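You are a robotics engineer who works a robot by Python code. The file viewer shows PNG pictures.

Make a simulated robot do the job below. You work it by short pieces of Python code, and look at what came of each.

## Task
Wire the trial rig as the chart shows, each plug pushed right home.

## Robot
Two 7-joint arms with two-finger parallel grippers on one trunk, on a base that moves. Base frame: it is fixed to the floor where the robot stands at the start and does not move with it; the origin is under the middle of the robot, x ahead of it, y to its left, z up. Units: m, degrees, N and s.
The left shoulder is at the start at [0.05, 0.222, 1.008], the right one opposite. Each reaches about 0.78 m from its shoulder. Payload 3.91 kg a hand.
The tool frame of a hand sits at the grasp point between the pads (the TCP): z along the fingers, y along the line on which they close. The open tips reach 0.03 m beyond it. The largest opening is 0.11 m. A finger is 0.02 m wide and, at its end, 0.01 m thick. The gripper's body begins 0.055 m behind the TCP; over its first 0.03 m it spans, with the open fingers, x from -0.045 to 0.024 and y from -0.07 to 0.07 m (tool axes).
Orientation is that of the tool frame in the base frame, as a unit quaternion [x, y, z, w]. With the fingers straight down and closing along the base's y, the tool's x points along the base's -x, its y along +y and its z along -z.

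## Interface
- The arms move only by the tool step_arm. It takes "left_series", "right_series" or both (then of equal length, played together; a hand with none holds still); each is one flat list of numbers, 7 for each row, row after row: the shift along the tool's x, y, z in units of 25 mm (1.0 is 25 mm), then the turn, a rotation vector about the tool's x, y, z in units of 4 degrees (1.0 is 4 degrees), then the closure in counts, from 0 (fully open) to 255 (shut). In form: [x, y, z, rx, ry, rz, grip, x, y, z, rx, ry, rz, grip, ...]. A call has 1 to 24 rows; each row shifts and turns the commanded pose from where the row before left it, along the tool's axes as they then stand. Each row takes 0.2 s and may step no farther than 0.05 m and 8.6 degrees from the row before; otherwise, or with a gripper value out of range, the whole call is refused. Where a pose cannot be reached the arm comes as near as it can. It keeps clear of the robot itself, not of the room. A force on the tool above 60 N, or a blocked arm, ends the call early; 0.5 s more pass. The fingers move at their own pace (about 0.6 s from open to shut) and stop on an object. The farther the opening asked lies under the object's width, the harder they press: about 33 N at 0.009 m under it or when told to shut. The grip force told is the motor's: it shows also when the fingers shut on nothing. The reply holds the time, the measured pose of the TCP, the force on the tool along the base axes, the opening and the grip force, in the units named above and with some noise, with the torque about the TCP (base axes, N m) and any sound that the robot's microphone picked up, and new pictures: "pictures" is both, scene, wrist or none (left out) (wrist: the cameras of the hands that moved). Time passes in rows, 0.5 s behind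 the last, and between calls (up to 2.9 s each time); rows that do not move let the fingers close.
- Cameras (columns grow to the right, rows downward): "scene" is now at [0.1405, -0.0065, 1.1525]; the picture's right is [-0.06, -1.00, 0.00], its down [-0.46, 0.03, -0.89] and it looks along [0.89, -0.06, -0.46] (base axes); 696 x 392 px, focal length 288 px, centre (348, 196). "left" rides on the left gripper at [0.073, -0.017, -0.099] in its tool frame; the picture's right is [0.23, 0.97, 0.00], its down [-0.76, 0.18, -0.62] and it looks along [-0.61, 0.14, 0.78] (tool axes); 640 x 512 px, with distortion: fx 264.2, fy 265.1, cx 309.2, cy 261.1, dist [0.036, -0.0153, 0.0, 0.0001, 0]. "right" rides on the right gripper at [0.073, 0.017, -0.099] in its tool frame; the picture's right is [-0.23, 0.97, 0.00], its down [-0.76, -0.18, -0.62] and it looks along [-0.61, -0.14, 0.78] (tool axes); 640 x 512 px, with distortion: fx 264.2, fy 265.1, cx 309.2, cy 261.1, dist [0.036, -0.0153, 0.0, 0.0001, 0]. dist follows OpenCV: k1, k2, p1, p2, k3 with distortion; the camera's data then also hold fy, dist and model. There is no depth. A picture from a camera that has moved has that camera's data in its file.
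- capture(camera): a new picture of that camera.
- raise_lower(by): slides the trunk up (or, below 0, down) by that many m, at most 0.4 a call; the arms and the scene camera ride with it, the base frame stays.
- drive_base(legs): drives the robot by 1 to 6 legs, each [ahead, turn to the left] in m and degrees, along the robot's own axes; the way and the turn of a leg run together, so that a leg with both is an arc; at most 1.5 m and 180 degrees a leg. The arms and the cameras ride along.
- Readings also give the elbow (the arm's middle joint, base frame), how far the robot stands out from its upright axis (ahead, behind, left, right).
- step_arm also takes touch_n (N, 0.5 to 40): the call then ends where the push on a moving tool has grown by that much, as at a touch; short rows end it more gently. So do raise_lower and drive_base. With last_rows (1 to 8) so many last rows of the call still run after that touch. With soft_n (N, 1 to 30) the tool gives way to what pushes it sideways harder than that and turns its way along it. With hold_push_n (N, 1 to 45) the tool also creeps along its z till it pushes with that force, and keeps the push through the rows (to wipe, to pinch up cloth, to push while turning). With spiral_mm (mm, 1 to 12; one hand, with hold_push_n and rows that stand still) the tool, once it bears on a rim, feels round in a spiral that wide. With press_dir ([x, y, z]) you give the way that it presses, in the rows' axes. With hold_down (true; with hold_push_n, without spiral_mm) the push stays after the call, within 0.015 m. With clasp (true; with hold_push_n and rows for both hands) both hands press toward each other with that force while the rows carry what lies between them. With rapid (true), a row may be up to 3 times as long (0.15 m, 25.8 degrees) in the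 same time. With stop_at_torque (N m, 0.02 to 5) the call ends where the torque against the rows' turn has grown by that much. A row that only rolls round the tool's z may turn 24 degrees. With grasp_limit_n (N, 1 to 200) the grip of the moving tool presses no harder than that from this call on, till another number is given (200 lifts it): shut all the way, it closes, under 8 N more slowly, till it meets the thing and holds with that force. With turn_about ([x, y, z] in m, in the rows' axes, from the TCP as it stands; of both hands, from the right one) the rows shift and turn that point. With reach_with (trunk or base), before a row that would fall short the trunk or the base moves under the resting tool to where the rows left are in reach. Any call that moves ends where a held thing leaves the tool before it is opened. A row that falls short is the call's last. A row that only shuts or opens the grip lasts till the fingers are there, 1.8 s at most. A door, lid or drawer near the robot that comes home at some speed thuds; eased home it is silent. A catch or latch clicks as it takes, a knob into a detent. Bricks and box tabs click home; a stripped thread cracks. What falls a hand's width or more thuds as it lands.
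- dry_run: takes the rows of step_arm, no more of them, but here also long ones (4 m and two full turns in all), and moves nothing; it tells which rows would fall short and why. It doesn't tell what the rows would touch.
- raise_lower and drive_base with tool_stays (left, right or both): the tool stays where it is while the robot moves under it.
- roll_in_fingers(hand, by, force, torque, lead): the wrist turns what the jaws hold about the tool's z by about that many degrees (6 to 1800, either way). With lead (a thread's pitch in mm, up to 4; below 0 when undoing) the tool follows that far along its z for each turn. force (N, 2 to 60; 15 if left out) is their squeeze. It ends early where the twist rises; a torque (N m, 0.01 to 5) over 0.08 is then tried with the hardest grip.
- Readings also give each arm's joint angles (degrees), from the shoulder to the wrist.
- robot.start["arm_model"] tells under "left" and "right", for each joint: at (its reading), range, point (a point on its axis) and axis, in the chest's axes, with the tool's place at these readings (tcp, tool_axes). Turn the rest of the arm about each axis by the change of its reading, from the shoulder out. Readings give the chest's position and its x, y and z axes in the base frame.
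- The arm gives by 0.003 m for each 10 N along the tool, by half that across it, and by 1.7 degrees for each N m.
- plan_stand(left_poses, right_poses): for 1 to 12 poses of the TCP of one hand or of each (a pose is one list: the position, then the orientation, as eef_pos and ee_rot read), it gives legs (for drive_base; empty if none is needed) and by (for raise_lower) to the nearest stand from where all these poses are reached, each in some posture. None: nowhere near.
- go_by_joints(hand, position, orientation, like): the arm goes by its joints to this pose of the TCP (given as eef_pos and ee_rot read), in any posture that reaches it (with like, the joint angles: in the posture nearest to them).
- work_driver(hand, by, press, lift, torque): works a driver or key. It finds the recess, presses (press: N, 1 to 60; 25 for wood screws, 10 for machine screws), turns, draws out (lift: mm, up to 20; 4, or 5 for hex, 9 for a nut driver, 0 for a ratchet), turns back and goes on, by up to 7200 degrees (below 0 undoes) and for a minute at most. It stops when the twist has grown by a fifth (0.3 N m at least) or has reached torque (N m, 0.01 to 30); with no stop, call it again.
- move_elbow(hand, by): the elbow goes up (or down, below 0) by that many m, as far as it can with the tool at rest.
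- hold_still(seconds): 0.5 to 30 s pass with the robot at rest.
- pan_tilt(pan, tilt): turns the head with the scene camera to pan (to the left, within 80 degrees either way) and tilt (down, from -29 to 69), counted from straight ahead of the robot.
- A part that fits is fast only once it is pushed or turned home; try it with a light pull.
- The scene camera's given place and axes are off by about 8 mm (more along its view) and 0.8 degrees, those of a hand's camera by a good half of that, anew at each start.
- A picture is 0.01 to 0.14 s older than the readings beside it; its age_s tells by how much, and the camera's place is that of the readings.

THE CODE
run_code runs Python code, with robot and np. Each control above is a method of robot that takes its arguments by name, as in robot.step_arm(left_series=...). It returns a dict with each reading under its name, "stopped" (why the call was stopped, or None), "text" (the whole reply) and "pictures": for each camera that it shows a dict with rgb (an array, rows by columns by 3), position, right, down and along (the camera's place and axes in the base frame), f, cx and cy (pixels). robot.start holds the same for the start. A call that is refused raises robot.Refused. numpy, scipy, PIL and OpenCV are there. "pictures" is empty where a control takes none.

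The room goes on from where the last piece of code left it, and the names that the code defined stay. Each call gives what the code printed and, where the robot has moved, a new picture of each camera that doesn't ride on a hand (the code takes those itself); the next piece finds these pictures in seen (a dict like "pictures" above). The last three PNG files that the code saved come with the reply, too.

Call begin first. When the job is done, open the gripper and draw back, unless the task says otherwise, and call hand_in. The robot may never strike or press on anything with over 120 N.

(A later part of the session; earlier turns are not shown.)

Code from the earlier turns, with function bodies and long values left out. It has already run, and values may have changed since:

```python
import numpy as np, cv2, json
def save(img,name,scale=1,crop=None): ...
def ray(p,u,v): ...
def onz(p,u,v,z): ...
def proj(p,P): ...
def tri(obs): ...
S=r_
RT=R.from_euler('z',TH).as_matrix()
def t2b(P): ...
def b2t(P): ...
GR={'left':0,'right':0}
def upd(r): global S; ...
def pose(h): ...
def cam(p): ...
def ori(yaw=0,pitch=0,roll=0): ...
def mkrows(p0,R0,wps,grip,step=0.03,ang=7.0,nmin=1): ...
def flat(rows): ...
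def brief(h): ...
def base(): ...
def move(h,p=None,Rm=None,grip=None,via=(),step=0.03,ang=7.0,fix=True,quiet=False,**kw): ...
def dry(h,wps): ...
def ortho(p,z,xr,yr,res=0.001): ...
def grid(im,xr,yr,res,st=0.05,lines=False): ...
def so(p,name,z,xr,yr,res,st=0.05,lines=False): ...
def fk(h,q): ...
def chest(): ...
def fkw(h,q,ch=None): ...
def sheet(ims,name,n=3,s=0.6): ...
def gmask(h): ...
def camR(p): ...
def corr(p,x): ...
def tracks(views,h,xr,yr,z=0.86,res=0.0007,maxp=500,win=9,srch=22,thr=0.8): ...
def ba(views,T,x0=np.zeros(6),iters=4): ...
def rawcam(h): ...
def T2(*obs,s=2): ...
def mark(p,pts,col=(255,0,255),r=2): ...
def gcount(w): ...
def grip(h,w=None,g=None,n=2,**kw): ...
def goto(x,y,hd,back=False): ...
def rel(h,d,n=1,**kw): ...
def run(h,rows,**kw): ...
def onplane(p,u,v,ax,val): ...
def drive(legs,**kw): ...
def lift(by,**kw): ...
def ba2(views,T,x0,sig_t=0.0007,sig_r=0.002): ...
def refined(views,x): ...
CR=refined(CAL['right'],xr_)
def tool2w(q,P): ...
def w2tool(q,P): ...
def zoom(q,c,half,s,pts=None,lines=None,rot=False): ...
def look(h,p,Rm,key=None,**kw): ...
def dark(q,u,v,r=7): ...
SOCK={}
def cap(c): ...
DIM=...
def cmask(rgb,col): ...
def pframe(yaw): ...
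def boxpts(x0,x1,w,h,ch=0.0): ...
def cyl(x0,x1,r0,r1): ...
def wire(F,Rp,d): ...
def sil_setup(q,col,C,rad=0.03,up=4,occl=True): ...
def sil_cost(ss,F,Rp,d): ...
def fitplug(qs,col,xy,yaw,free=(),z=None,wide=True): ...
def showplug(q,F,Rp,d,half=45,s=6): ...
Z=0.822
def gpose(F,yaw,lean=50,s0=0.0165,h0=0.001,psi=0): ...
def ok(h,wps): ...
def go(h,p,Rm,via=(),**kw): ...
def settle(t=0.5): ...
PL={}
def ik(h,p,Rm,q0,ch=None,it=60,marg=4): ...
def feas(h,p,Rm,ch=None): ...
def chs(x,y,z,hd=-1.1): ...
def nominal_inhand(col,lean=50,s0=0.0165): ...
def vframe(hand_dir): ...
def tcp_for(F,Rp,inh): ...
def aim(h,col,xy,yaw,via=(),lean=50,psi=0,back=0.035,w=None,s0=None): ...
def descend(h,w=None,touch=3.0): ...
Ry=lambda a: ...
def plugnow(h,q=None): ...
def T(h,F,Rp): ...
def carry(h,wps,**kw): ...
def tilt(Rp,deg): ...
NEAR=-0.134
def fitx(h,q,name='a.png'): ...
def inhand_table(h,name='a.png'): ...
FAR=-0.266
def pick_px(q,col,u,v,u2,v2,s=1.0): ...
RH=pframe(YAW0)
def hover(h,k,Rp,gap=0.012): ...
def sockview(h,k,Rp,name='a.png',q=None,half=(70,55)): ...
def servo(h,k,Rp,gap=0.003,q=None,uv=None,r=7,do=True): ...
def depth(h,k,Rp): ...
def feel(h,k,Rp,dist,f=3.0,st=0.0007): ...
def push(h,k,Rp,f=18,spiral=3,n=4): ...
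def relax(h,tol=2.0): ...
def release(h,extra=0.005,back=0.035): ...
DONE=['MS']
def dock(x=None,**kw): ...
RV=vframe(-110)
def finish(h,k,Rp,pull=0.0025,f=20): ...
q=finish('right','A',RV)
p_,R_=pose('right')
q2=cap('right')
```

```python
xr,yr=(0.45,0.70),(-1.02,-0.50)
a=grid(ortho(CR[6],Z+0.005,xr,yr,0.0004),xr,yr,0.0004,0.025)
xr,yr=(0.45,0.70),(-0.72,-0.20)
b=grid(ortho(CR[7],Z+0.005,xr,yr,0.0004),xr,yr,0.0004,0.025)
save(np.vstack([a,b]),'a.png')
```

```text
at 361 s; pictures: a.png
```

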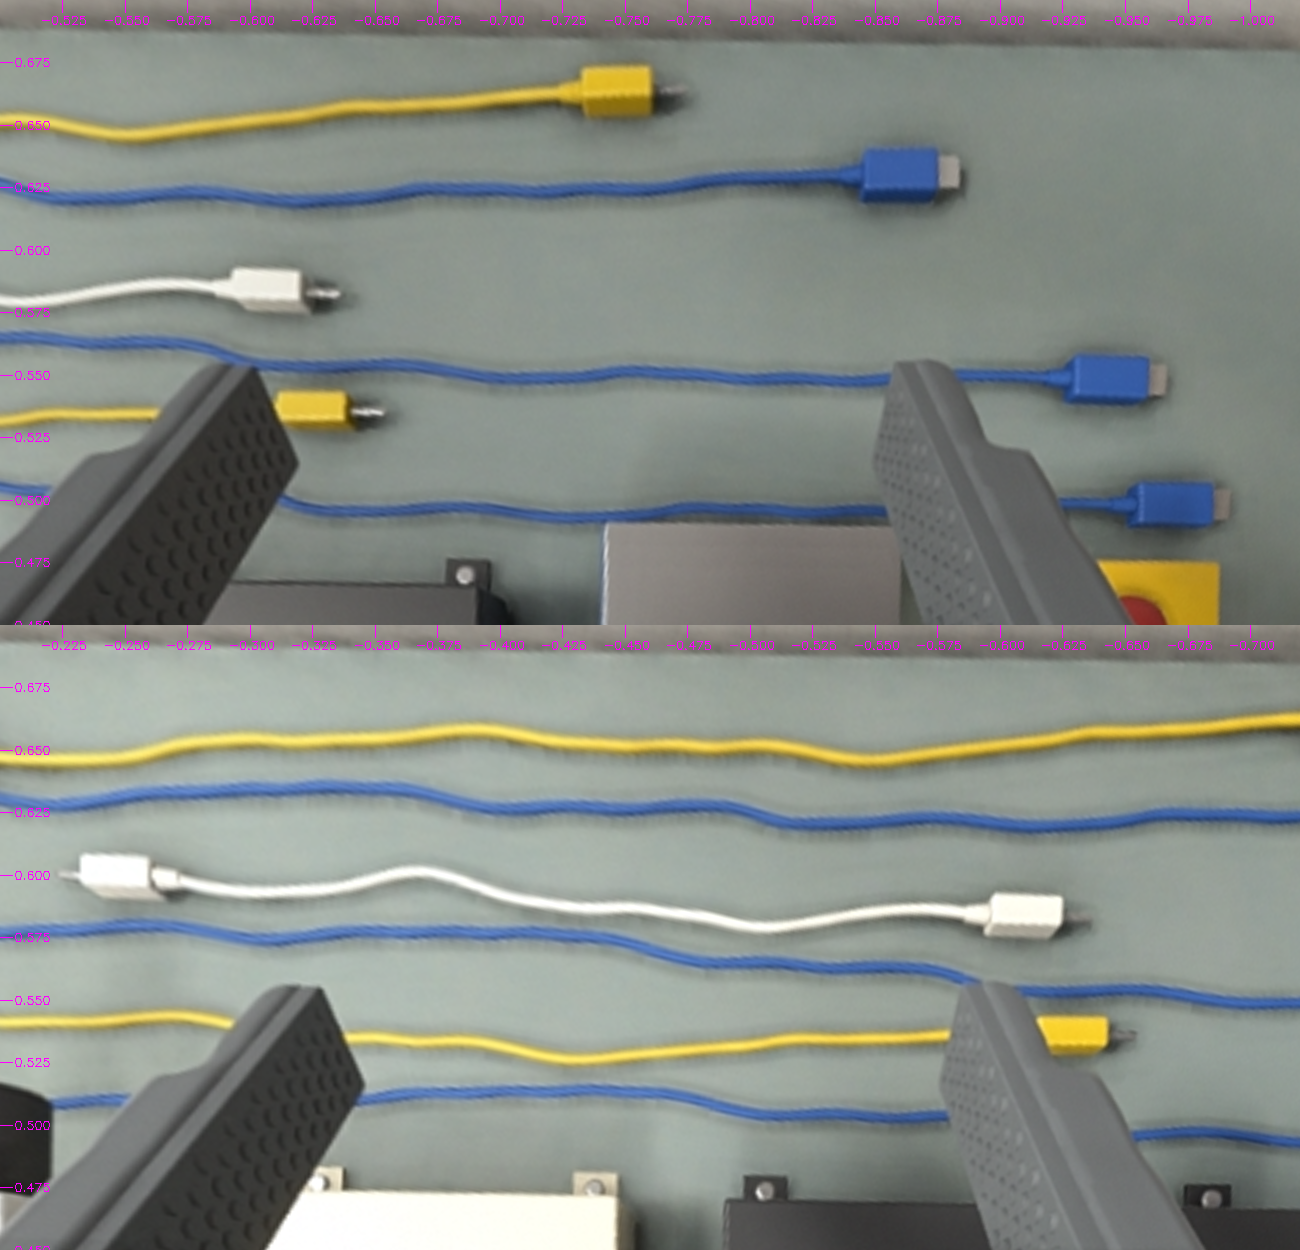

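```python
ENV={'trig':([.388,-.452,Z],[.470,-.306,.862]),'rec':([.384,-.702,Z],[.467,-.488,.862]),'plate':([.378,-.852,Z],[.472,-.742,.872]),'relay':([.378,-.962,Z],[.468,-.888,.866]),'button':([.425,-.94,Z],[.455,-.91,.878]),
 'camL':([.410,-.090,Z],[.49,-.022,.912]),'camM':([.409,-.185,Z],[.49,-.116,.912]),'camR':([.407,-.280,Z],[.49,-.211,.912]),'wall':([.695,-2,0],[.9,2,2])}
def gridpts(x,y,z,st=0.01):
    g=[np.linspace(a,b,max(2,int(np.ceil((b-a)/st))+1)) for a,b in(x,y,z)]
    P=np.stack(np.meshgrid(*g,indexing='ij'),-1).reshape(-1,3)
    on=np.zeros(len(P),bool)
    for i,(a,b) in enumerate((x,y,z)): on|=np.isclose(P[:,i],a)|np.isclose(P[:,i],b)
    return P[on]
def handpts(h,w):
    s=-1 if h=='left' else 1; t=np.linspace(0,2*np.pi,16,endpoint=False)
    parts={'body':gridpts((-.045,.024),(-.07,.07),(-.115,-.055)),'cam':gridpts((.058,.103),(s*.017-.024,s*.017+.024),(-.13,-.08)),
     'wrist':np.vstack([np.c_[r*np.cos(t),r*np.sin(t),np.full(16,z)] for r,z in((.046,-.12),(.046,-.15),(.05,-.17),(.055,-.19),(.045,-.22))]),
     'finger':np.vstack([gridpts((-.01,.01),tuple(sorted((sg*w/2,sg*(w/2+th)))),zz,0.005) for sg in(-1,1) for th,zz in((.01,(0,.0295)),(.016,(-.055,0)))])}
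    return parts
def clear(h,p,Rt,w=0.03,env=None,verbose=False):
    out=[]
    for n,P in handpts(h,w).items():
        W=P@Rt.T+p
        for k,(lo,hi) in (env or ENV).items():
            lo,hi=np.array(lo),np.array(hi); D=np.maximum(lo-W,W-hi)
            d=np.linalg.norm(np.maximum(D,0),axis=1)+np.minimum(D.max(1),0); out.append((round(float(d.min()),4),n,k))
        if n!='finger': out.append((round(float(W[:,2].min()-Z),4),n,'table'))
    out.sort(); return out[:3] if verbose else out[0]
REAR={'Y2':('yellow',(.535,-.626),-90),'W':('white',(.584,-.609),-93),'B1':('blue',(.498,-.968),-90),'B2':('blue',(.548,-.943),-91),'B3':('blue',(.630,-.860),-89)}
def cgrasp(xy,head,lean,h0=0.001,ahead=0.003):
    "carry grasp: the fingers' wedge centred on xy, tool heading 'head'"
    return gpose(np.r_[xy,Z],head,lean,s0=ahead,h0=h0)
def reach(h,p,Rt,ch):
    c,Rc=ch; sh=c+Rc@np.array([0.05,0.2222*(1 if h=='left' else -1),0]); return np.linalg.norm(p-Rt[:,2]*0.19-sh)
ch=chs(-0.135,-0.497,1.0)
for k,(col,xy,yw) in REAR.items():
    res=[]
    for head in list(range(-90,91,10)):
        for lean in (25,30,35,40,45,50,55):
            p,Rt=cgrasp(xy,head,lean); rr=reach('right',p,Rt,ch)
            if rr<0.577:
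                c=clear('right',p,Rt,0.035)
                if c[0]>0.004: res.append((90-abs(head),head,lean,round(rr,3),c))
    res.sort(); print(k); [print('   ',r) for r in res[:6]]
```

```text
Y2
    (30, 60, 30, np.float64(0.573), (0.0167, 'body', 'rec'))
    (30, 60, 35, np.float64(0.564), (0.0101, 'body', 'rec'))
    (40, 50, 25, np.float64(0.57), (0.0228, 'body', 'rec'))
    (40, 50, 30, np.float64(0.558), (0.0167, 'body', 'rec'))
    (40, 50, 35, np.float64(0.547), (0.0101, 'body', 'rec'))
    (50, -40, 30, np.float64(0.568), (0.0167, 'body', 'rec'))
W
    (50, 40, 40, np.float64(0.569), (0.0082, 'body', 'rec'))
    (60, 30, 35, np.float64(0.571), (0.0162, 'body', 'rec'))
    (60, 30, 40, np.float64(0.557), (0.0097, 'body', 'rec'))
    (70, -20, 40, np.float64(0.567), (0.0135, 'body', 'rec'))
    (70, -20, 45, np.float64(0.556), (0.0052, 'body', 'rec'))
    (70, 20, 35, np.float64(0.564), (0.0204, 'body', 'rec'))
B1
    (50, -40, 25, np.float64(0.556), (0.0045, 'finger', 'relay'))
    (60, -30, 25, np.float64(0.552), (0.0068, 'body', 'button'))
    (70, -20, 25, np.float64(0.551), (0.0068, 'body', 'button'))
    (80, -10, 25, np.float64(0.554), (0.0068, 'body', 'button'))
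    (90, 0, 25, np.float64(0.559), (0.0064, 'finger', 'relay'))
B2
    (60, -30, 30, np.float64(0.573), (0.0068, 'body', 'button'))
    (70, -20, 30, np.float64(0.571), (0.0127, 'body', 'button'))
    (70, -20, 35, np.float64(0.554), (0.0049, 'body', 'button'))
    (80, -10, 30, np.float64(0.573), (0.0127, 'body', 'relay'))
    (80, -10, 35, np.float64(0.556), (0.0061, 'body', 'relay'))
    (90, 0, 35, np.float64(0.563), (0.0061, 'body', 'relay'))
B3
    (60, -30, 55, np.float64(0.57), (0.0052, 'body', 'plate'))
    (70, -20, 50, np.float64(0.571), (0.0232, 'body', 'plate'))
    (70, -20, 55, np.float64(0.56), (0.0119, 'body', 'plate'))
    (80, -10, 50, np.float64(0.569), (0.0272, 'body', 'plate'))
    (80, -10, 55, np.float64(0.557), (0.0154, 'body', 'relay'))
    (80, 10, 55, np.float64(0.573), (0.0084, 'body', 'plate'))
at 361 s; pictures: none, as the robot has not moved
```

```python
go('right',[0.36,-0.66,1.0],ori(-180,-10),fix=False,quiet=True)
for i in range(4):
    if lift(-0.027,tool_stays='both')['stopped']: break
print(brief('left'));print(brief('right'))
def aimc(h,col,xy,yaw,head,lean,w,via=(),up=0.035):
    p,Rt=cgrasp(xy,head,lean); GR[h]=gcount(w)
    go(h,p-Rt[:,2]*up,Rt,via=via,fix=False); settle(); q=cap(h)
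    d=DIM[col]; F,yw,_=fitplug(q,col,xy,yaw); c=(F-pframe(yw)[:,0]*d['L']/2)[:2]; print('centre',c,round(yw,1))
    PL[h]=dict(col=col,F=np.r_[c,Z],yaw=head,lean=lean,psi=0,s0=0.02*np.cos(np.radians(lean))/2-0.003,q=q)
    save(np.hstack([zoom(q,(320,165),(320,165),1.5)[:495],showplug(q,F,pframe(yw),d,45,5.5)]),'a.png'); return q
q=aimc('right','yellow',(.535,-.626),-90,57,32,0.028,via=[([0.45,-0.68,0.96],ori(-123,-25))])
```

```text
chest z 1.0868 [-0.1374 -0.4967] []
chest z 1.0591 [-0.1374 -0.4967] []
chest z 1.0309 [-0.1374 -0.4967] []
chest z 1.0058 [-0.1374 -0.4967] []
left p=[ 0.3488 -0.0799  1.0179] z=[ 0.3177  0.1178 -0.9408] y=[ 0.3473 -0.9378 -0.0002] F=[ 1.5399 -1.0143  0.2   ] open=0.1094 gf=0.1 q=[132.7, 65.5, -110.3, 87.6, -87.0, 94.6, 40.2] elb=[ 0.0319 -0.0151  1.0941]
right p=[ 0.3608 -0.659   0.9991] z=[ 0.1716 -0.0036 -0.9852] y=[-0.0016 -1.      0.0033] F=[0.9225 0.1977 0.3   ] open=0.0167 gf=0.0 q=[115.5, 33.3, -92.9, 85.6, -77.4, 96.6, 51.7] elb=[ 0.1419 -0.8701  1.1154]
right p=[ 0.5205 -0.6508  0.8839] z=[ 0.2925  0.444  -0.8469] y=[ 0.839  -0.544   0.0046] F=[0.442  1.1246 0.4   ] open=0.0277 gf=0.1 q=[91.0, 23.3, -82.0, 46.7, -76.5, 70.4, -37.1] elb=[ 0.1942 -0.8266  1.0102]
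centre [ 0.5358 -0.6274] -90.9
at 373 s; pictures: scene, a.png
```

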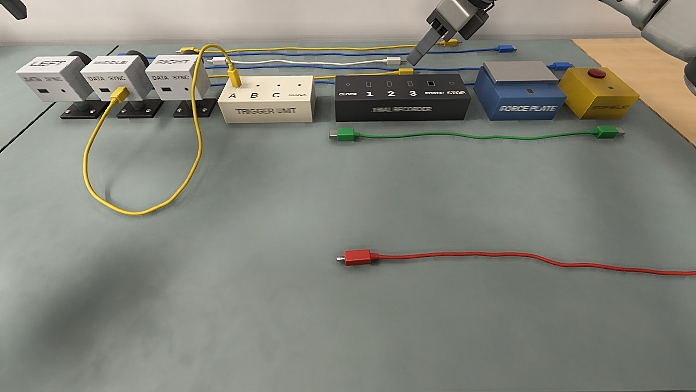

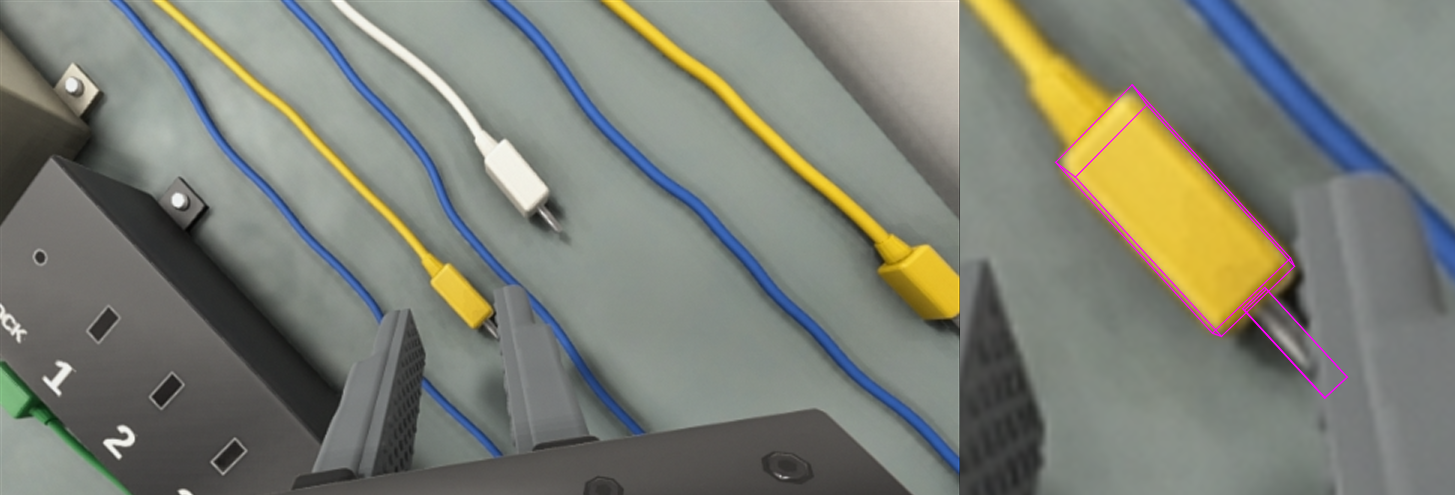

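```python
print('max shoulder-wrist',max(np.linalg.norm(fk('right',[90,20,-90,q4,0,0,0])[2][5]-fk('right',[90,20,-90,q4,0,0,0])[2][1]) for q4 in range(2,30)))
def descend2(h,hz,w=None):
    P=PL[h]; p,Rt=gpose(P['F'],P['yaw'],P['lean'],P['s0'],0.0,P['psi'])
    if w: GR[h]=gcount(w)
    go(h,p+[0,0,0.02],Rt,quiet=True,step=0.012)
    r=move(h,p+[0,0,hz],Rt,quiet=True,step=0.002,touch_n=3,fix=True); settle()
    print('at',(pose(h)[0]-p)*1000,np.array(S[h+'_mean force'])@RT); return r
descend2('right',0.0025)
q0=cap('right')
grip('right',0.0,n=4); settle(); q=cap('right'); print(brief('right'))
save(np.hstack([zoom(q0,(305,215),(70,60),5),zoom(q,(305,215),(70,60),5)]),'a.png')
```

```text
max shoulder-wrist 0.5870768450274139
at [-0.2557  0.8808  3.7834] [-0.3634 -0.1711  0.38  ]
right p=[ 0.5287 -0.6369  0.8556] z=[ 0.2905  0.4458 -0.8467] y=[ 0.8346 -0.5508 -0.0036] F=[-0.3028 -1.2682  0.1   ] open=0.011 gf=32.8 q=[88.4, 19.7, -82.3, 42.1, -76.8, 67.9, -38.6] elb=[ 0.2009 -0.8074  0.9988]
at 378 s; pictures: scene, a.png
```

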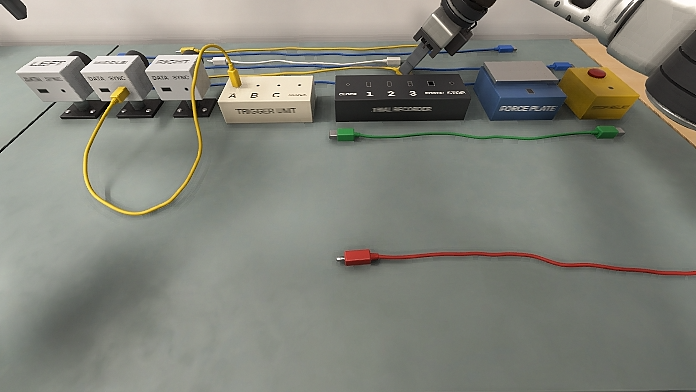

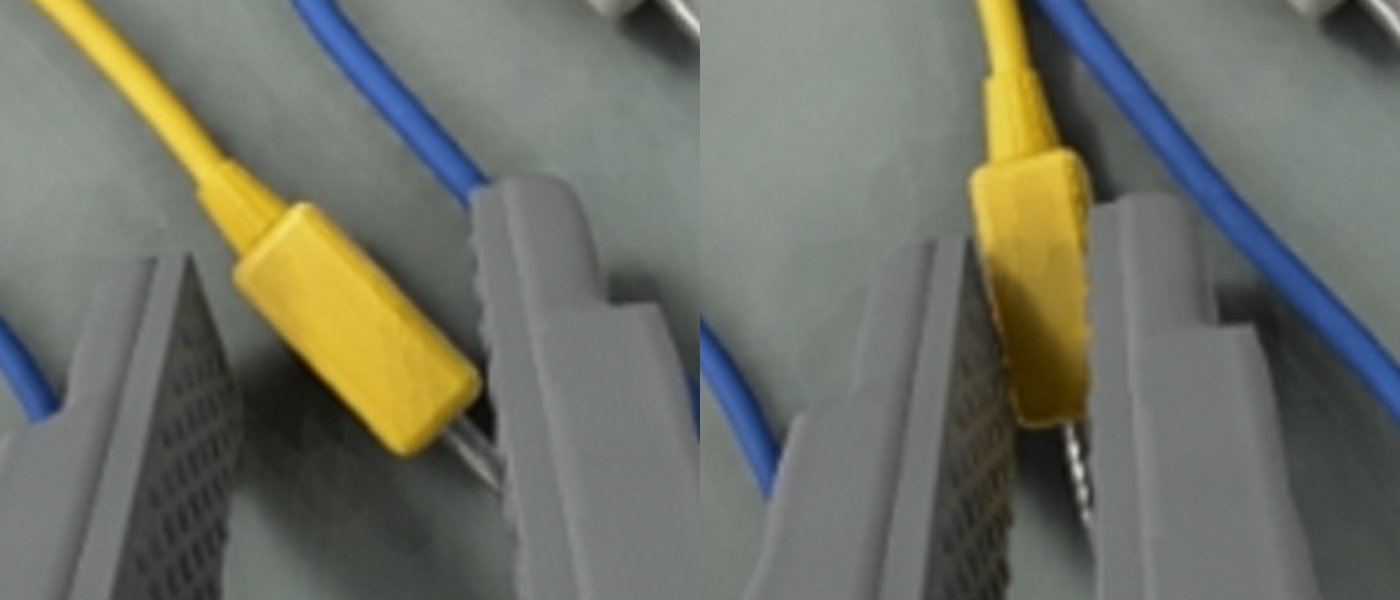

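```python
p0,R0=pose('right')
go('right',p0+[0,0,0.03],R0,fix=False,quiet=True,step=0.01)
go('right',[0.52,-0.70,0.96],R0,fix=False,quiet=True,step=0.02)
lift(0.2)
upd(robot.pan_tilt(pan=0,tilt=35)); print(brief('right')); print(brief('left'))
```

```text
chest z 1.2039 [-0.1374 -0.4967] []
right p=[ 0.5207 -0.6995  1.1598] z=[ 0.2905  0.4458 -0.8467] y=[ 0.8346 -0.5508 -0.0036] F=[ 0.2828 -0.0044  0.    ] open=0.011 gf=33.0 q=[99.2, 23.8, -81.4, 37.7, -72.8, 80.6, -42.6] elb=[ 0.1873 -0.8285  1.2527]
left p=[ 0.3488 -0.0802  1.2173] z=[ 0.3177  0.1178 -0.9408] y=[ 0.3473 -0.9378 -0.0002] F=[ 0.2199  0.4916 -0.4   ] open=0.1094 gf=0.0 q=[133.0, 65.3, -110.7, 87.4, -86.8, 94.5, 40.1] elb=[ 0.0336 -0.0155  1.2937]
at 385 s; pictures: scene
```

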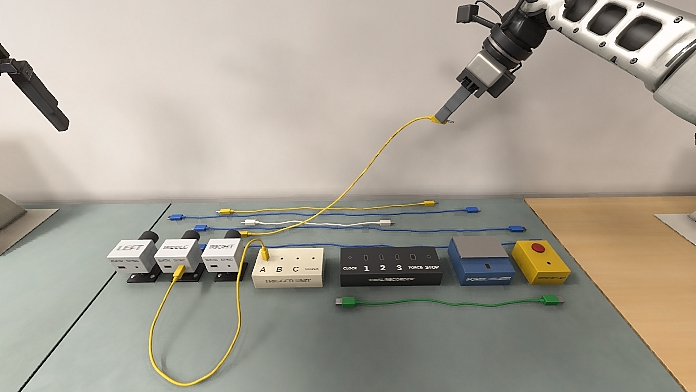

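```python
def lean_ori(head,lean): return gpose([0,0,Z],head,lean)[1]
go('right',[0.48,-0.72,1.42],lean_ori(60,65),via=[([0.50,-0.74,1.28],lean_ori(60,50))],fix=False,step=0.02)
upd(robot.pan_tilt(pan=0,tilt=25)); settle(1.0)
```

```text
right p=[ 0.4799 -0.7226  1.4224] z=[ 0.4513  0.7854 -0.4236] y=[ 0.868  -0.4965  0.0043] F=[ 0.5612 -0.2917  0.1   ] open=0.011 gf=33.1 q=[118.6, 20.4, -64.8, 14.1, -60.3, 89.2, -51.3] elb=[ 0.1601 -0.8094  1.3501]
at 391 s; pictures: scene
```

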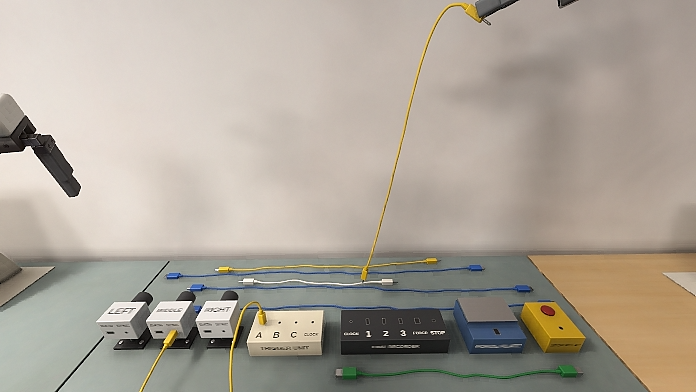

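```python
go('right',[0.27,-0.50,1.42],lean_ori(80,50),via=[([0.40,-0.66,1.46],lean_ori(65,60)),([0.28,-0.60,1.45],lean_ori(75,55))],fix=False,step=0.012,ang=3)
upd(robot.pan_tilt(pan=0,tilt=40)); settle(2.0)
```

```text
right p=[ 0.2701 -0.4953  1.4175] z=[ 0.1376  0.754  -0.6423] y=[ 0.9835 -0.1807 -0.0014] F=[-0.1999  0.7811  0.3   ] open=0.011 gf=33.0 q=[120.0, 25.1, -65.2, 78.8, -55.4, 79.9, -8.8] elb=[ 0.147  -0.8343  1.354 ]
at 404 s; pictures: scene
```

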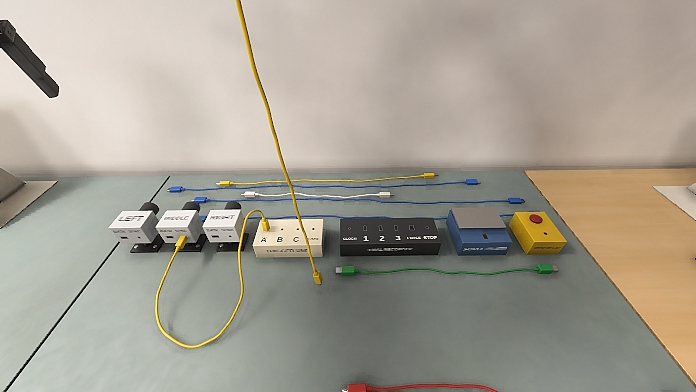

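```python
go('right',[0.25,-0.45,1.39],lean_ori(85,45),fix=False,step=0.008,ang=2,quiet=True); settle(1.0)
go('right',[0.225,-0.80,1.02],lean_ori(88,35),via=[([0.245,-0.50,1.34],lean_ori(86,42))],fix=False,step=0.015,ang=3)
upd(robot.pan_tilt(pan=0,tilt=50))
```

```text
right p=[ 0.2266 -0.7967  1.0195] z=[ 0.0207  0.5739 -0.8186] y=[ 0.9993 -0.0364 -0.0002] F=[-0.1525 -0.7048  0.3   ] open=0.011 gf=33.5 q=[72.4, 84.5, -76.9, 111.8, -61.0, 71.0, -68.0] elb=[-0.0442 -1.0172  1.1959]
at 419 s; pictures: scene
```

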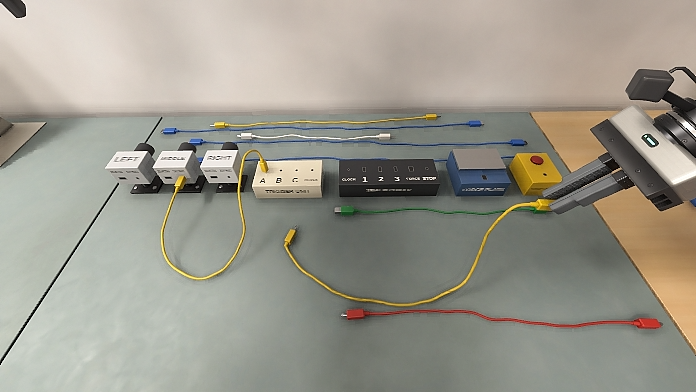

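```python
p,Rt=gpose([0.27,-0.80,Z],105,32,s0=0.005,h0=0.0045)
go('right',p,Rt,via=[(p+[0,0,0.04],Rt)],fix=True,step=0.012,quiet=True,touch_n=4)
grip('right',0.03,n=3)
go('right',p+[0,-0.02,0.12],Rt,fix=False,quiet=True); q=cap('right')
lift(-0.09,tool_stays='right'); dock(FAR)
upd(robot.pan_tilt(pan=0,tilt=45))
save(q,'a.png',1.5,(0,0,640,340)); print(brief('left')); print(brief('right'))
```

```text
chest z 1.1127 [-0.1374 -0.4967] []
base [-0.2599 -0.4972] -1.2 1.113 dt 1.5 []
left p=[ 0.2232 -0.0774  1.128 ] z=[ 0.3178  0.1173 -0.9409] y=[ 0.3447 -0.9387 -0.0006] F=[0.3679 0.9136 0.5   ] open=0.1094 gf=0.1 q=[133.5, 65.2, -111.2, 87.2, -86.6, 94.5, 39.9] elb=[-0.0912 -0.0157  1.2038]
right p=[ 0.1485 -0.8314  0.9748] z=[-0.135   0.5063 -0.8517] y=[ 0.9688  0.2477 -0.0063] F=[ 0.0696 -0.0718  0.1   ] open=0.0297 gf=0.0 q=[85.9, 71.1, -80.4, 90.4, -59.6, 93.5, -83.7] elb=[-0.1032 -0.9975  1.1086]
at 435 s; pictures: scene, a.png
```

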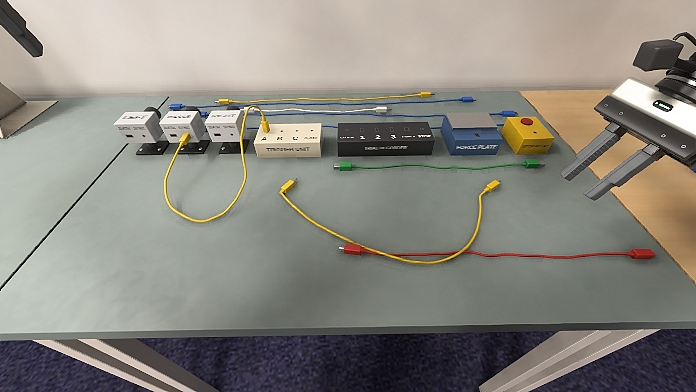

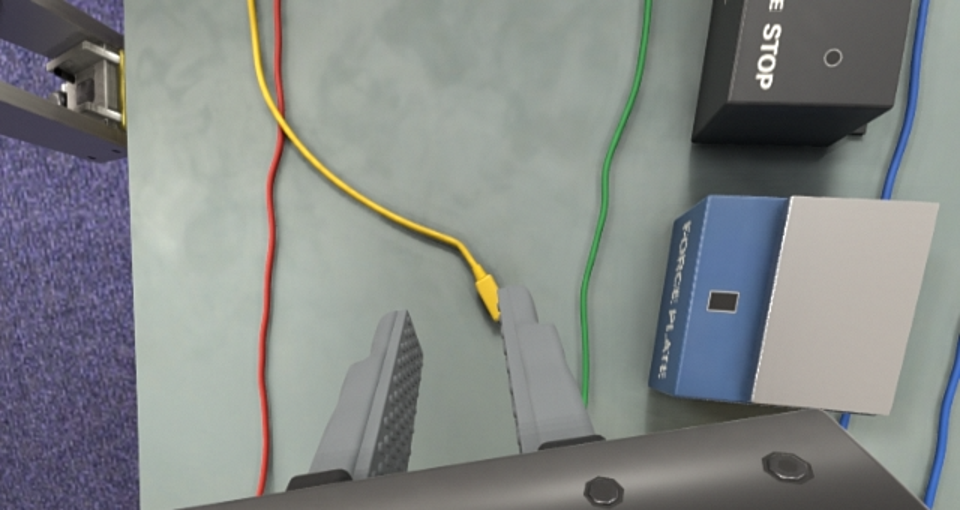

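```python
def findplug(q,col,xy,rad=0.05):
    res=0.0005; xr=(xy[0]-rad-0.03,xy[0]+rad+0.03); yr=(xy[1]-rad-0.03,xy[1]+rad+0.03)
    m=(cmask(ortho(q,Z+DIM[col]['H']*0.6,xr,yr,res),col)>0.5).astype(np.uint8)
    dt=cv2.distanceTransform(m,cv2.DIST_L2,5)*res
    n,lab,st,cen=cv2.connectedComponentsWithStats((dt>0.0045).astype(np.uint8))
    best=None
    for i in range(1,n):
        c=np.array([xr[1]-cen[i][1]*res,yr[1]-cen[i][0]*res]); dd=np.linalg.norm(c-xy)
        if st[i,4]>25 and dd<rad and (best is None or dd<best[0]): best=(dd,c,i)
    if best is None: raise RuntimeError('plug not found')
    _,c,i=best; rr,cc=np.nonzero(m); D=np.c_[xr[1]-rr*res,yr[1]-cc*res]-c; r=np.linalg.norm(D,axis=1)
    k=(r>0.016)&(r<0.023); v=-D[k].mean(0); return c,float(np.degrees(np.arctan2(v[1],v[0])))
def survey(h,col,xy,yaw,via=(),lean=45,back=0.10):
    d=DIM[col]; F=np.r_[xy,Z]+pframe(yaw)[:,0]*d['L']/2; p,Rt=gpose(F,yaw,lean); GR[h]=gcount(0.06)
    go(h,p-Rt[:,2]*back*0.6+[0,0,back*0.5],Rt,via=via,fix=False,quiet=True); settle(); q=cap(h)
    save(q,'b.png',1.5,(0,0,640,340))
    c,yw=findplug(q,col,np.array(xy)); F,yw,_=fitplug(q,col,c,yw); c=(F-pframe(yw)[:,0]*d['L']/2)[:2]; print('survey',c,round(yw,1)); return c,yw
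ps=cam(seen['scene']); print(findplug(ps,'yellow',onz(ps,288,186,Z)[:2]),findplug(ps,'yellow',onz(ps,492,186,Z)[:2]))
c,yw=findplug(ps,'yellow',onz(ps,288,186,Z)[:2])
c,yw=survey('left','yellow',c,yw,via=[([0.2,-0.25,1.05],ori(170,-30))])
print(brief('left'))
```

```text
(array([ 0.2968, -0.3842]), -37.5613213510115) (array([ 0.2899, -0.7985]), 131.02720006281623)
survey [ 0.2917 -0.3882] -33.3
left p=[ 0.2517 -0.349   0.9421] z=[ 0.5588 -0.4292 -0.7096] y=[-0.6097 -0.7926 -0.0007] F=[ 0.211 -0.074 -0.4  ] open=0.0601 gf=0.0 q=[103.3, 55.6, -113.6, 114.0, -113.3, 35.1, 35.6] elb=[-0.0172 -0.0434  1.1475]
at 438 s; pictures: scene, b.png
```

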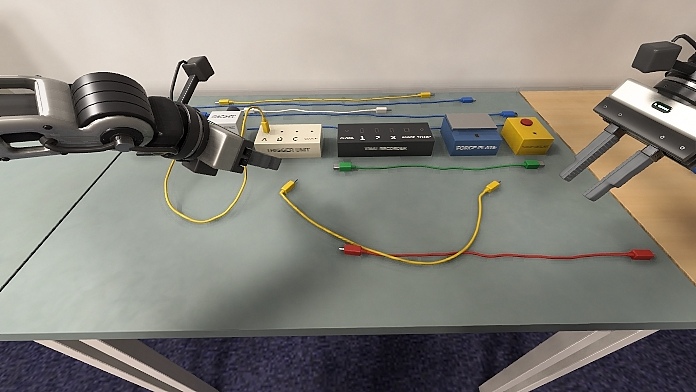

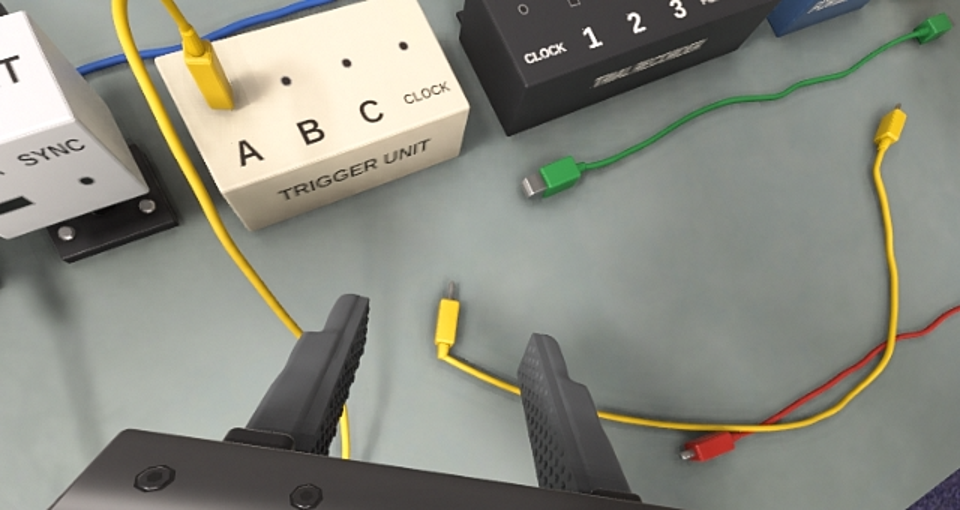

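```python
def pickup(h,col,c,yw,lean=50,via=(),w=None):
    aim(h,col,c,yw,lean=lean,via=via); q0=PL[h]['q']
    if not descend(h,w=w or DIM[col]['W']+0.011): raise RuntimeError('early touch')
    grip(h,0.0,n=3); q=inhand_table(h); PL[h]['inh'][0][1]=0.0 if h=='left' else -0.0004
    F,Rq=plugnow(h,q); print(brief(h))
    save(np.hstack([showplug(q0,PL[h]['F'],pframe(PL[h]['yaw']),DIM[col],(60,50),5),showplug(q,F,Rq,DIM[col],(60,50),5)]),'a.png'); return q
q=pickup('left','yellow',c,yw)
```

```text
plug [ 0.3022 -0.3947  0.828 ] -33.3
left p=[ 0.2548 -0.3625  0.8726] z=[ 0.6393 -0.4259 -0.6403] y=[-0.5538 -0.8326  0.0008] F=[ 0.2917  0.5612 -0.2   ] open=0.0259 gf=0.1 q=[89.0, 53.1, -111.3, 113.2, -145.0, 32.0, 60.4] elb=[-0.0073 -0.0508  1.0954]
  !! stopped in row 12 (left hand): the force on the tool changed by as much as was asked; the commanded pose now lies on the row's line, as far along as the tool got []
table at [ 0.8436 -1.0996 -2.0227] [0.5745 0.5567 0.8   ]
now [ 1.8853 -2.3181 -1.0227] [ 0.1393  0.316  -0.24  ]
in hand F [ 5.1966  1.3437 37.4245] axis [ 0.6401 -0.      0.7683] open 0.0107 gf 33.1
left p=[ 0.2768 -0.379   0.8475] z=[ 0.6439 -0.418  -0.6408] y=[-0.5455 -0.8381 -0.0014] F=[ 0.1392 -0.1436 -0.5   ] open=0.0107 gf=33.1 q=[82.9, 47.5, -108.7, 105.5, -148.5, 30.7, 62.0] elb=[ 0.0106 -0.0744  1.0815]
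at 450 s; pictures: scene, a.png
```

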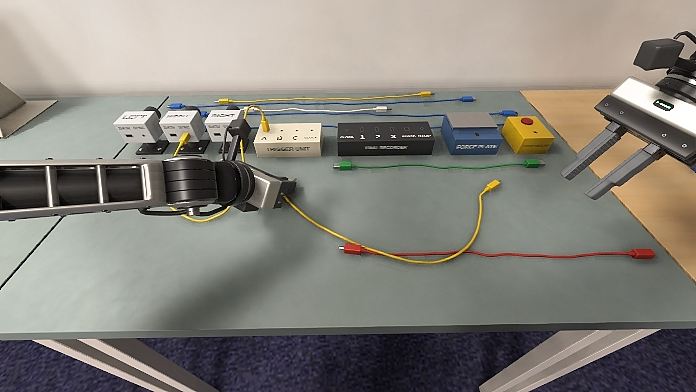

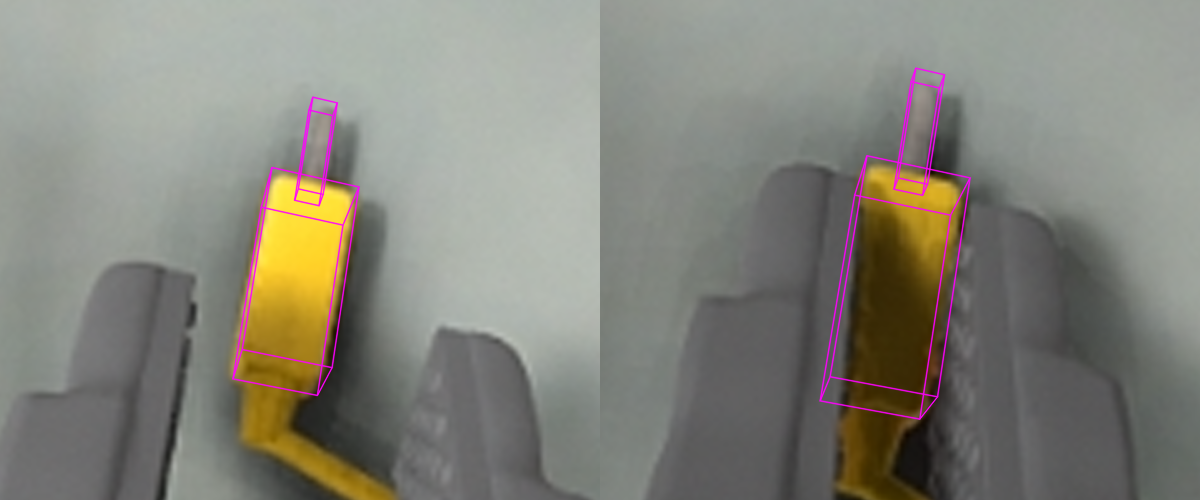

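```python
SOCK['RD']=np.array([0.4096,-0.2300,0.8744]); SOCK['RS']=np.array([0.4090,-0.2610,0.8744])
F,Rp=plugnow('left')
carry('left',[(F+[0,0,0.04],Rp),([0.27,-0.33,0.91],pframe(-15)),([0.30,-0.25,0.91],RH),([0.36,-0.258,0.885],RH),hover('left','RS',RH)],fix=True)
q=sockview('left','RS',RH); servo('left','RS',RH,0.012,q=q,do=False); depth('left','RS',RH)
save(q,'b.png',1.5,(0,0,640,340))
```

```text
left p=[ 0.3502 -0.2596  0.8944] z=[ 0.769  -0.0099 -0.6392] y=[-0.0156 -0.9999 -0.0033] F=[ 0.1392 -0.1436 -0.3   ] open=0.0107 gf=33.1 q=[86.0, 49.5, -103.5, 95.6, -144.6, 47.3, 73.7] elb=[ 0.007  -0.0643  1.0974]
hole-map [ 0.      1.2649 -1.1243]  shift(axis,side,up) [ 0.1699 -0.1346 -1.1762]  tilt [-0.  -0.   0.1]
tip rel socket [-12.8   0.7   0.1] force [-0.2 -0.  -0. ] M [ 0.01 -0.02 -0.02] open 0.0107
at 454 s; pictures: scene, a.png, b.png
```

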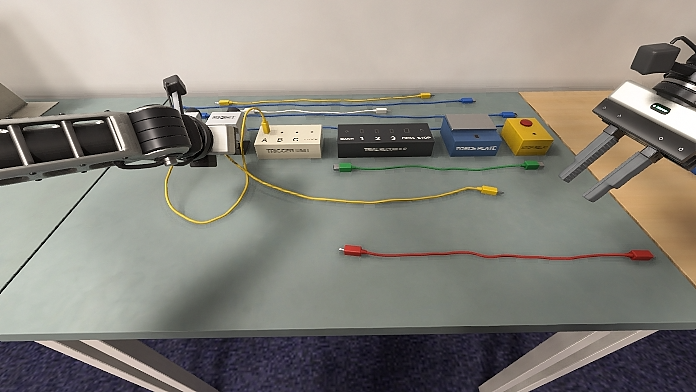

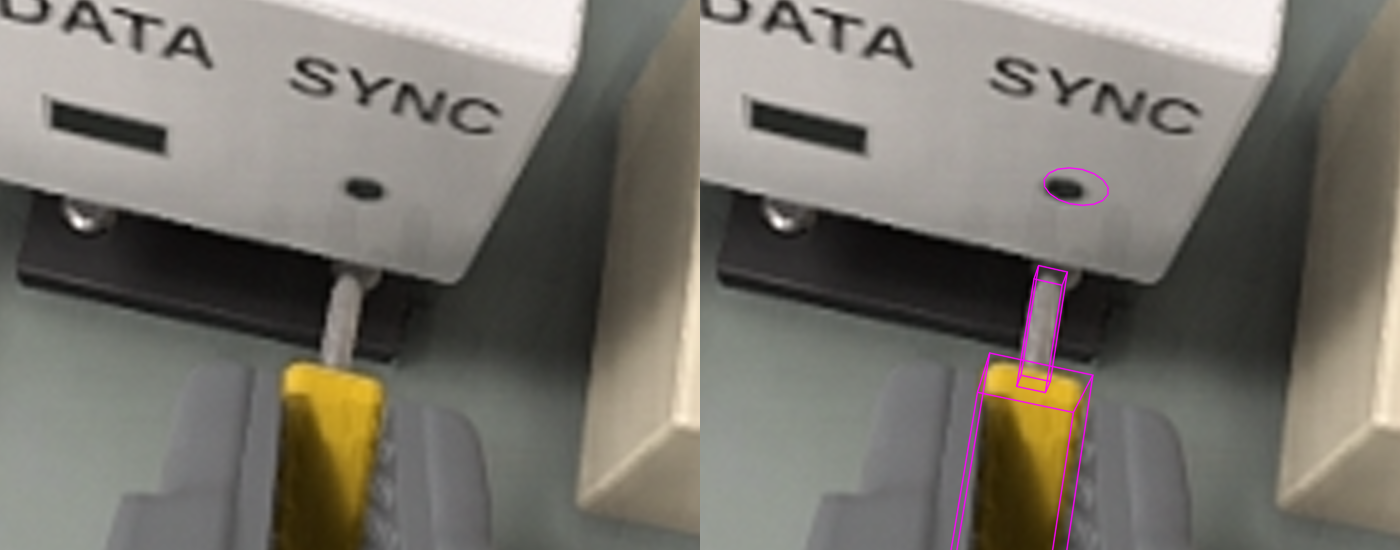

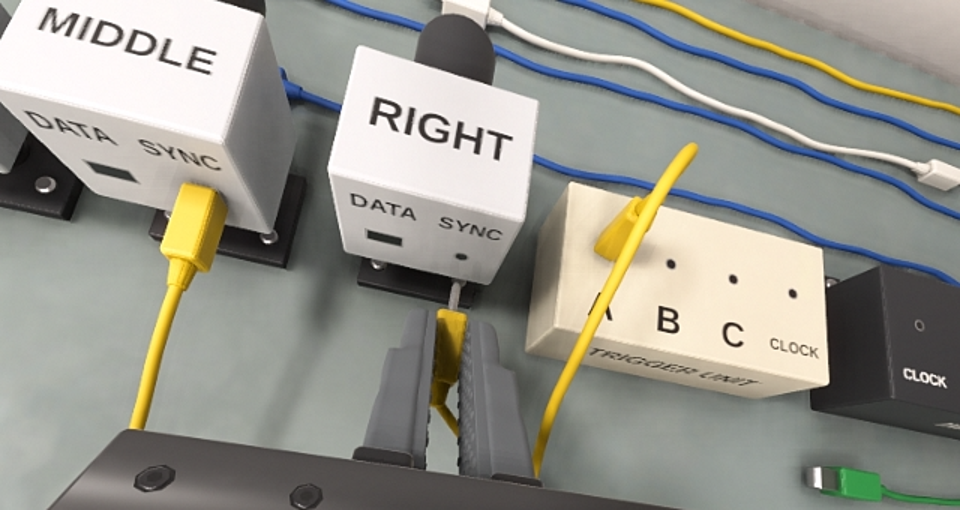

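```python
def insert(h,k,Rp,fwd=0.009,side=0,up=0,f=18,spiral=4):
    rel(h,Rp@[fwd,side,up],n=4,touch_n=4); settle(); depth(h,k,Rp)
    r=push(h,k,Rp,f=f,spiral=spiral)
    snap='snap' in r['text'] or 'click' in r['text']
    q=sockview(h,k,Rp); d=depth(h,k,Rp); return snap,d
snap,d=insert('left','RS',RH)
if snap and d>0.012:
    q=finish('left','RS',RH); save(zoom(q,(310,180),(130,110),3),'b.png')
```

```text
tip rel socket [-2.6  0.8  1.1] force [ 0.2 -0.1 -0.1] M [-0.03 -0.01  0.01] open 0.0107
  !! stopped in row 4 (left hand): it sank and bears again, or is held from two sides; the commanded pose is now the measured one ['the left tool went since the first touch: [0.0049, 0.0052, 0.0015]', 'heard: snap']
stopped in row 4 (left hand): it sank and bears again, or is held from two sides; the commanded pose is now the measured one
tip rel socket [13.5  1.5  1. ] force [-5.8 -0.   1.5] M [ 0.03 -0.01  0.05] open 0.0107
tip rel socket [13.5  1.5  1. ] force [-4.5 -0.1  0.8] M [-0.03 -0.03 -0.02] open 0.0107
tip rel socket [13.5  1.5  1. ] force [-4.5 -0.1  0.8] M [-0.03 -0.03 -0.02] open 0.0107
pull: tip rel socket [13.5  1.4  1. ] force [2.5 0.  1.6] M [ 0.05 -0.19  0.02] open 0.0107
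tip rel socket [13.5  1.2  0.8] force [-17.6   0.6   5.8] M [0.01 0.15 0.01] open 0.0107
press: tip rel socket [13.5  1.2  0.8] force [-20.6   0.4   5.8] M [0.02 0.11 0.02] open 0.0107
relaxed [-2.7 -0.1 -0.9]
open 0.0168 [-0.2 -0.2 -0. ]
at 473 s; pictures: scene, a.png, b.png
```

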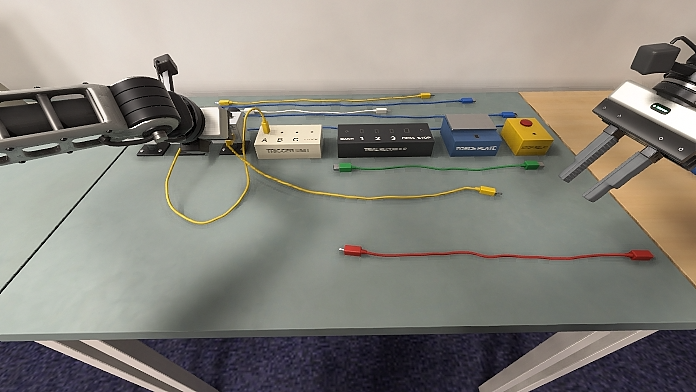

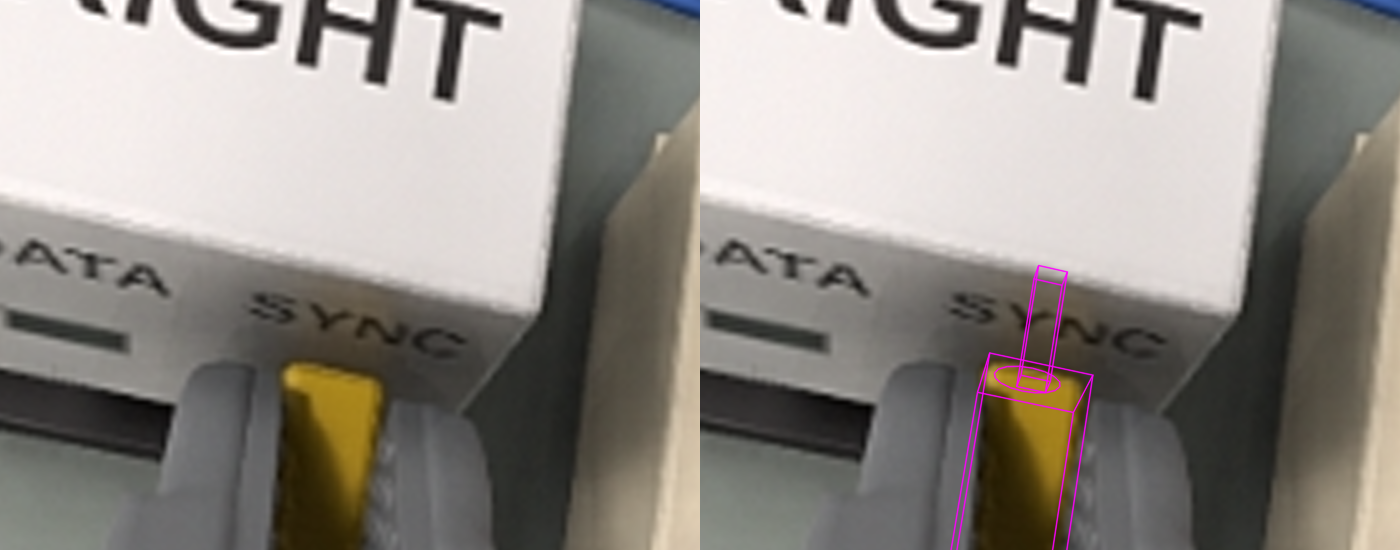

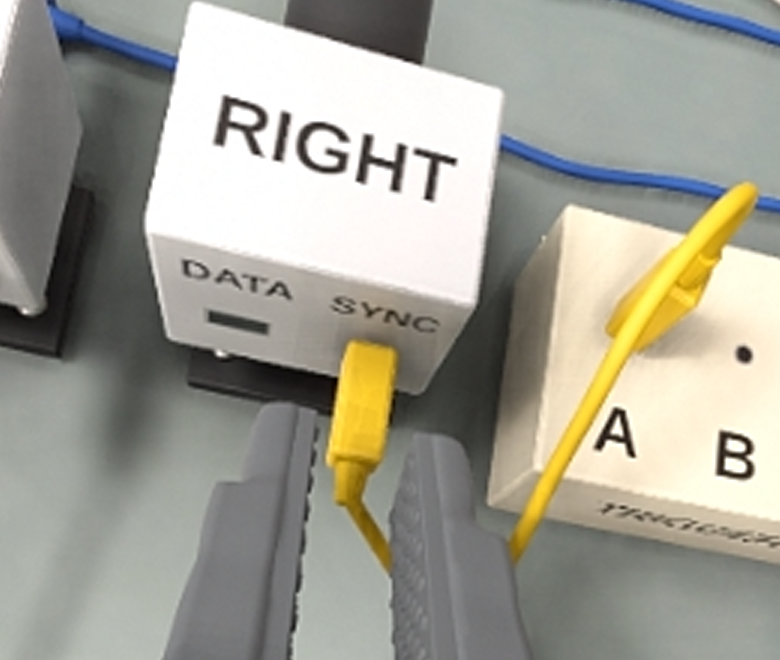

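```python
def left_away():
    p_,R_=pose('left'); go('left',p_+[-0.01,0,0.09],R_,fix=False,quiet=True,step=0.02)
    GR['left']=0; go('left',[0.2,-0.06,1.08],ori(200,-20),fix=False,quiet=True)
left_away()
ps=cam(seen['scene']); c=onz(ps,487,190,Z)[:2]; print(c)
c,yw=survey('right','yellow',c,-100,via=[([0.24,-0.80,1.0],ori(-150,-15)),([0.26,-0.78,0.98],ori(-220,-25))])
print(brief('right'))
```

```text
[ 0.2884 -0.7922]
survey [ 0.2654 -0.7831] -108.5
right p=[ 0.2994 -0.732   0.9434] z=[-0.1224 -0.6966 -0.707 ] y=[-0.9849  0.1732 -0.    ] F=[0.5723 0.4153 0.2   ] open=0.0599 gf=0.0 q=[97.0, 7.7, -115.7, 48.1, -99.7, 108.9, 133.5] elb=[ 0.0795 -0.75    1.1358]
at 484 s; pictures: scene, b.png
```

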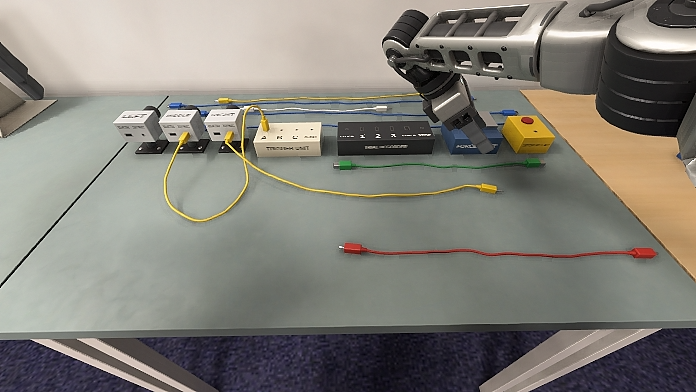

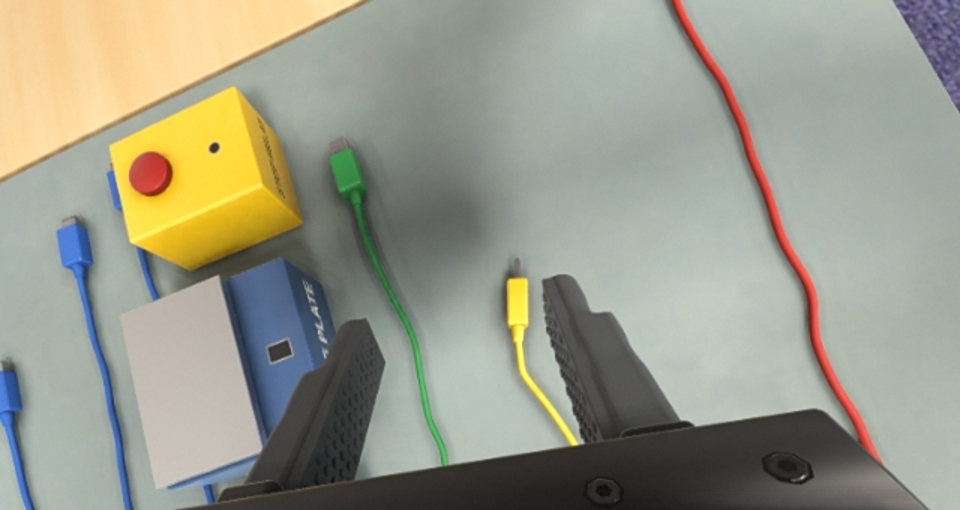

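```python
_aim=aim
def aim(h,col,xy,yaw,lean=50,s0=None,**kw): return _aim(h,col,xy,yaw,lean=lean,s0=s0 or 0.0048+0.02*np.cos(np.radians(lean)),**kw)
q=pickup('right','yellow',c,yw)
F,Rp=plugnow('right')
carry('right',[(F+[0,0.005,0.02],Rp),([0.22,-0.72,0.85],tilt(pframe(-70),8)),([0.24,-0.62,0.85],tilt(pframe(-25),10)),([0.30,-0.53,0.86],tilt(pframe(-5),15))])
```

```text
plug [ 0.2629 -0.7933  0.828 ] -109.6
right p=[ 0.2808 -0.7387  0.8719] z=[-0.2419 -0.7276 -0.642 ] y=[-0.9484  0.3171 -0.002 ] F=[ 0.3502 -0.2177 -0.1   ] open=0.0258 gf=0.1 q=[87.0, 3.4, -118.5, 38.4, -100.5, 109.4, 139.6] elb=[ 0.0834 -0.7246  1.0858]
table at [-0.5888 -0.136  -2.2227] [-1.7168 -1.246   2.    ]
no touch!
now [-0.5888 -0.136  -2.2227] [-0.2188 -1.3261  2.8   ]
in hand F [ 8.1295 -0.8075 40.2466] axis [ 0.6434 -0.      0.7656] open 0.0109 gf 33.1
right p=[ 0.2737 -0.7609  0.8464] z=[-0.259  -0.7198 -0.6441] y=[-0.9407  0.3391 -0.0007] F=[ 0.1954 -1.0639  3.1   ] open=0.0109 gf=33.1 q=[84.9, 6.7, -118.9, 40.7, -101.0, 107.0, 141.7] elb=[ 0.0859 -0.7426  1.076 ]
right p=[ 0.2675 -0.5284  0.8917] z=[ 0.5713 -0.0476 -0.8194] y=[-0.0908 -0.9959 -0.0055] F=[-0.9247 -0.3391 -0.1   ] open=0.011 gf=33.5 q=[101.5, 12.6, -115.6, 94.2, -118.0, 65.5, 97.1] elb=[ 0.0755 -0.774   1.1586]
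at 496 s; pictures: scene, a.png
```

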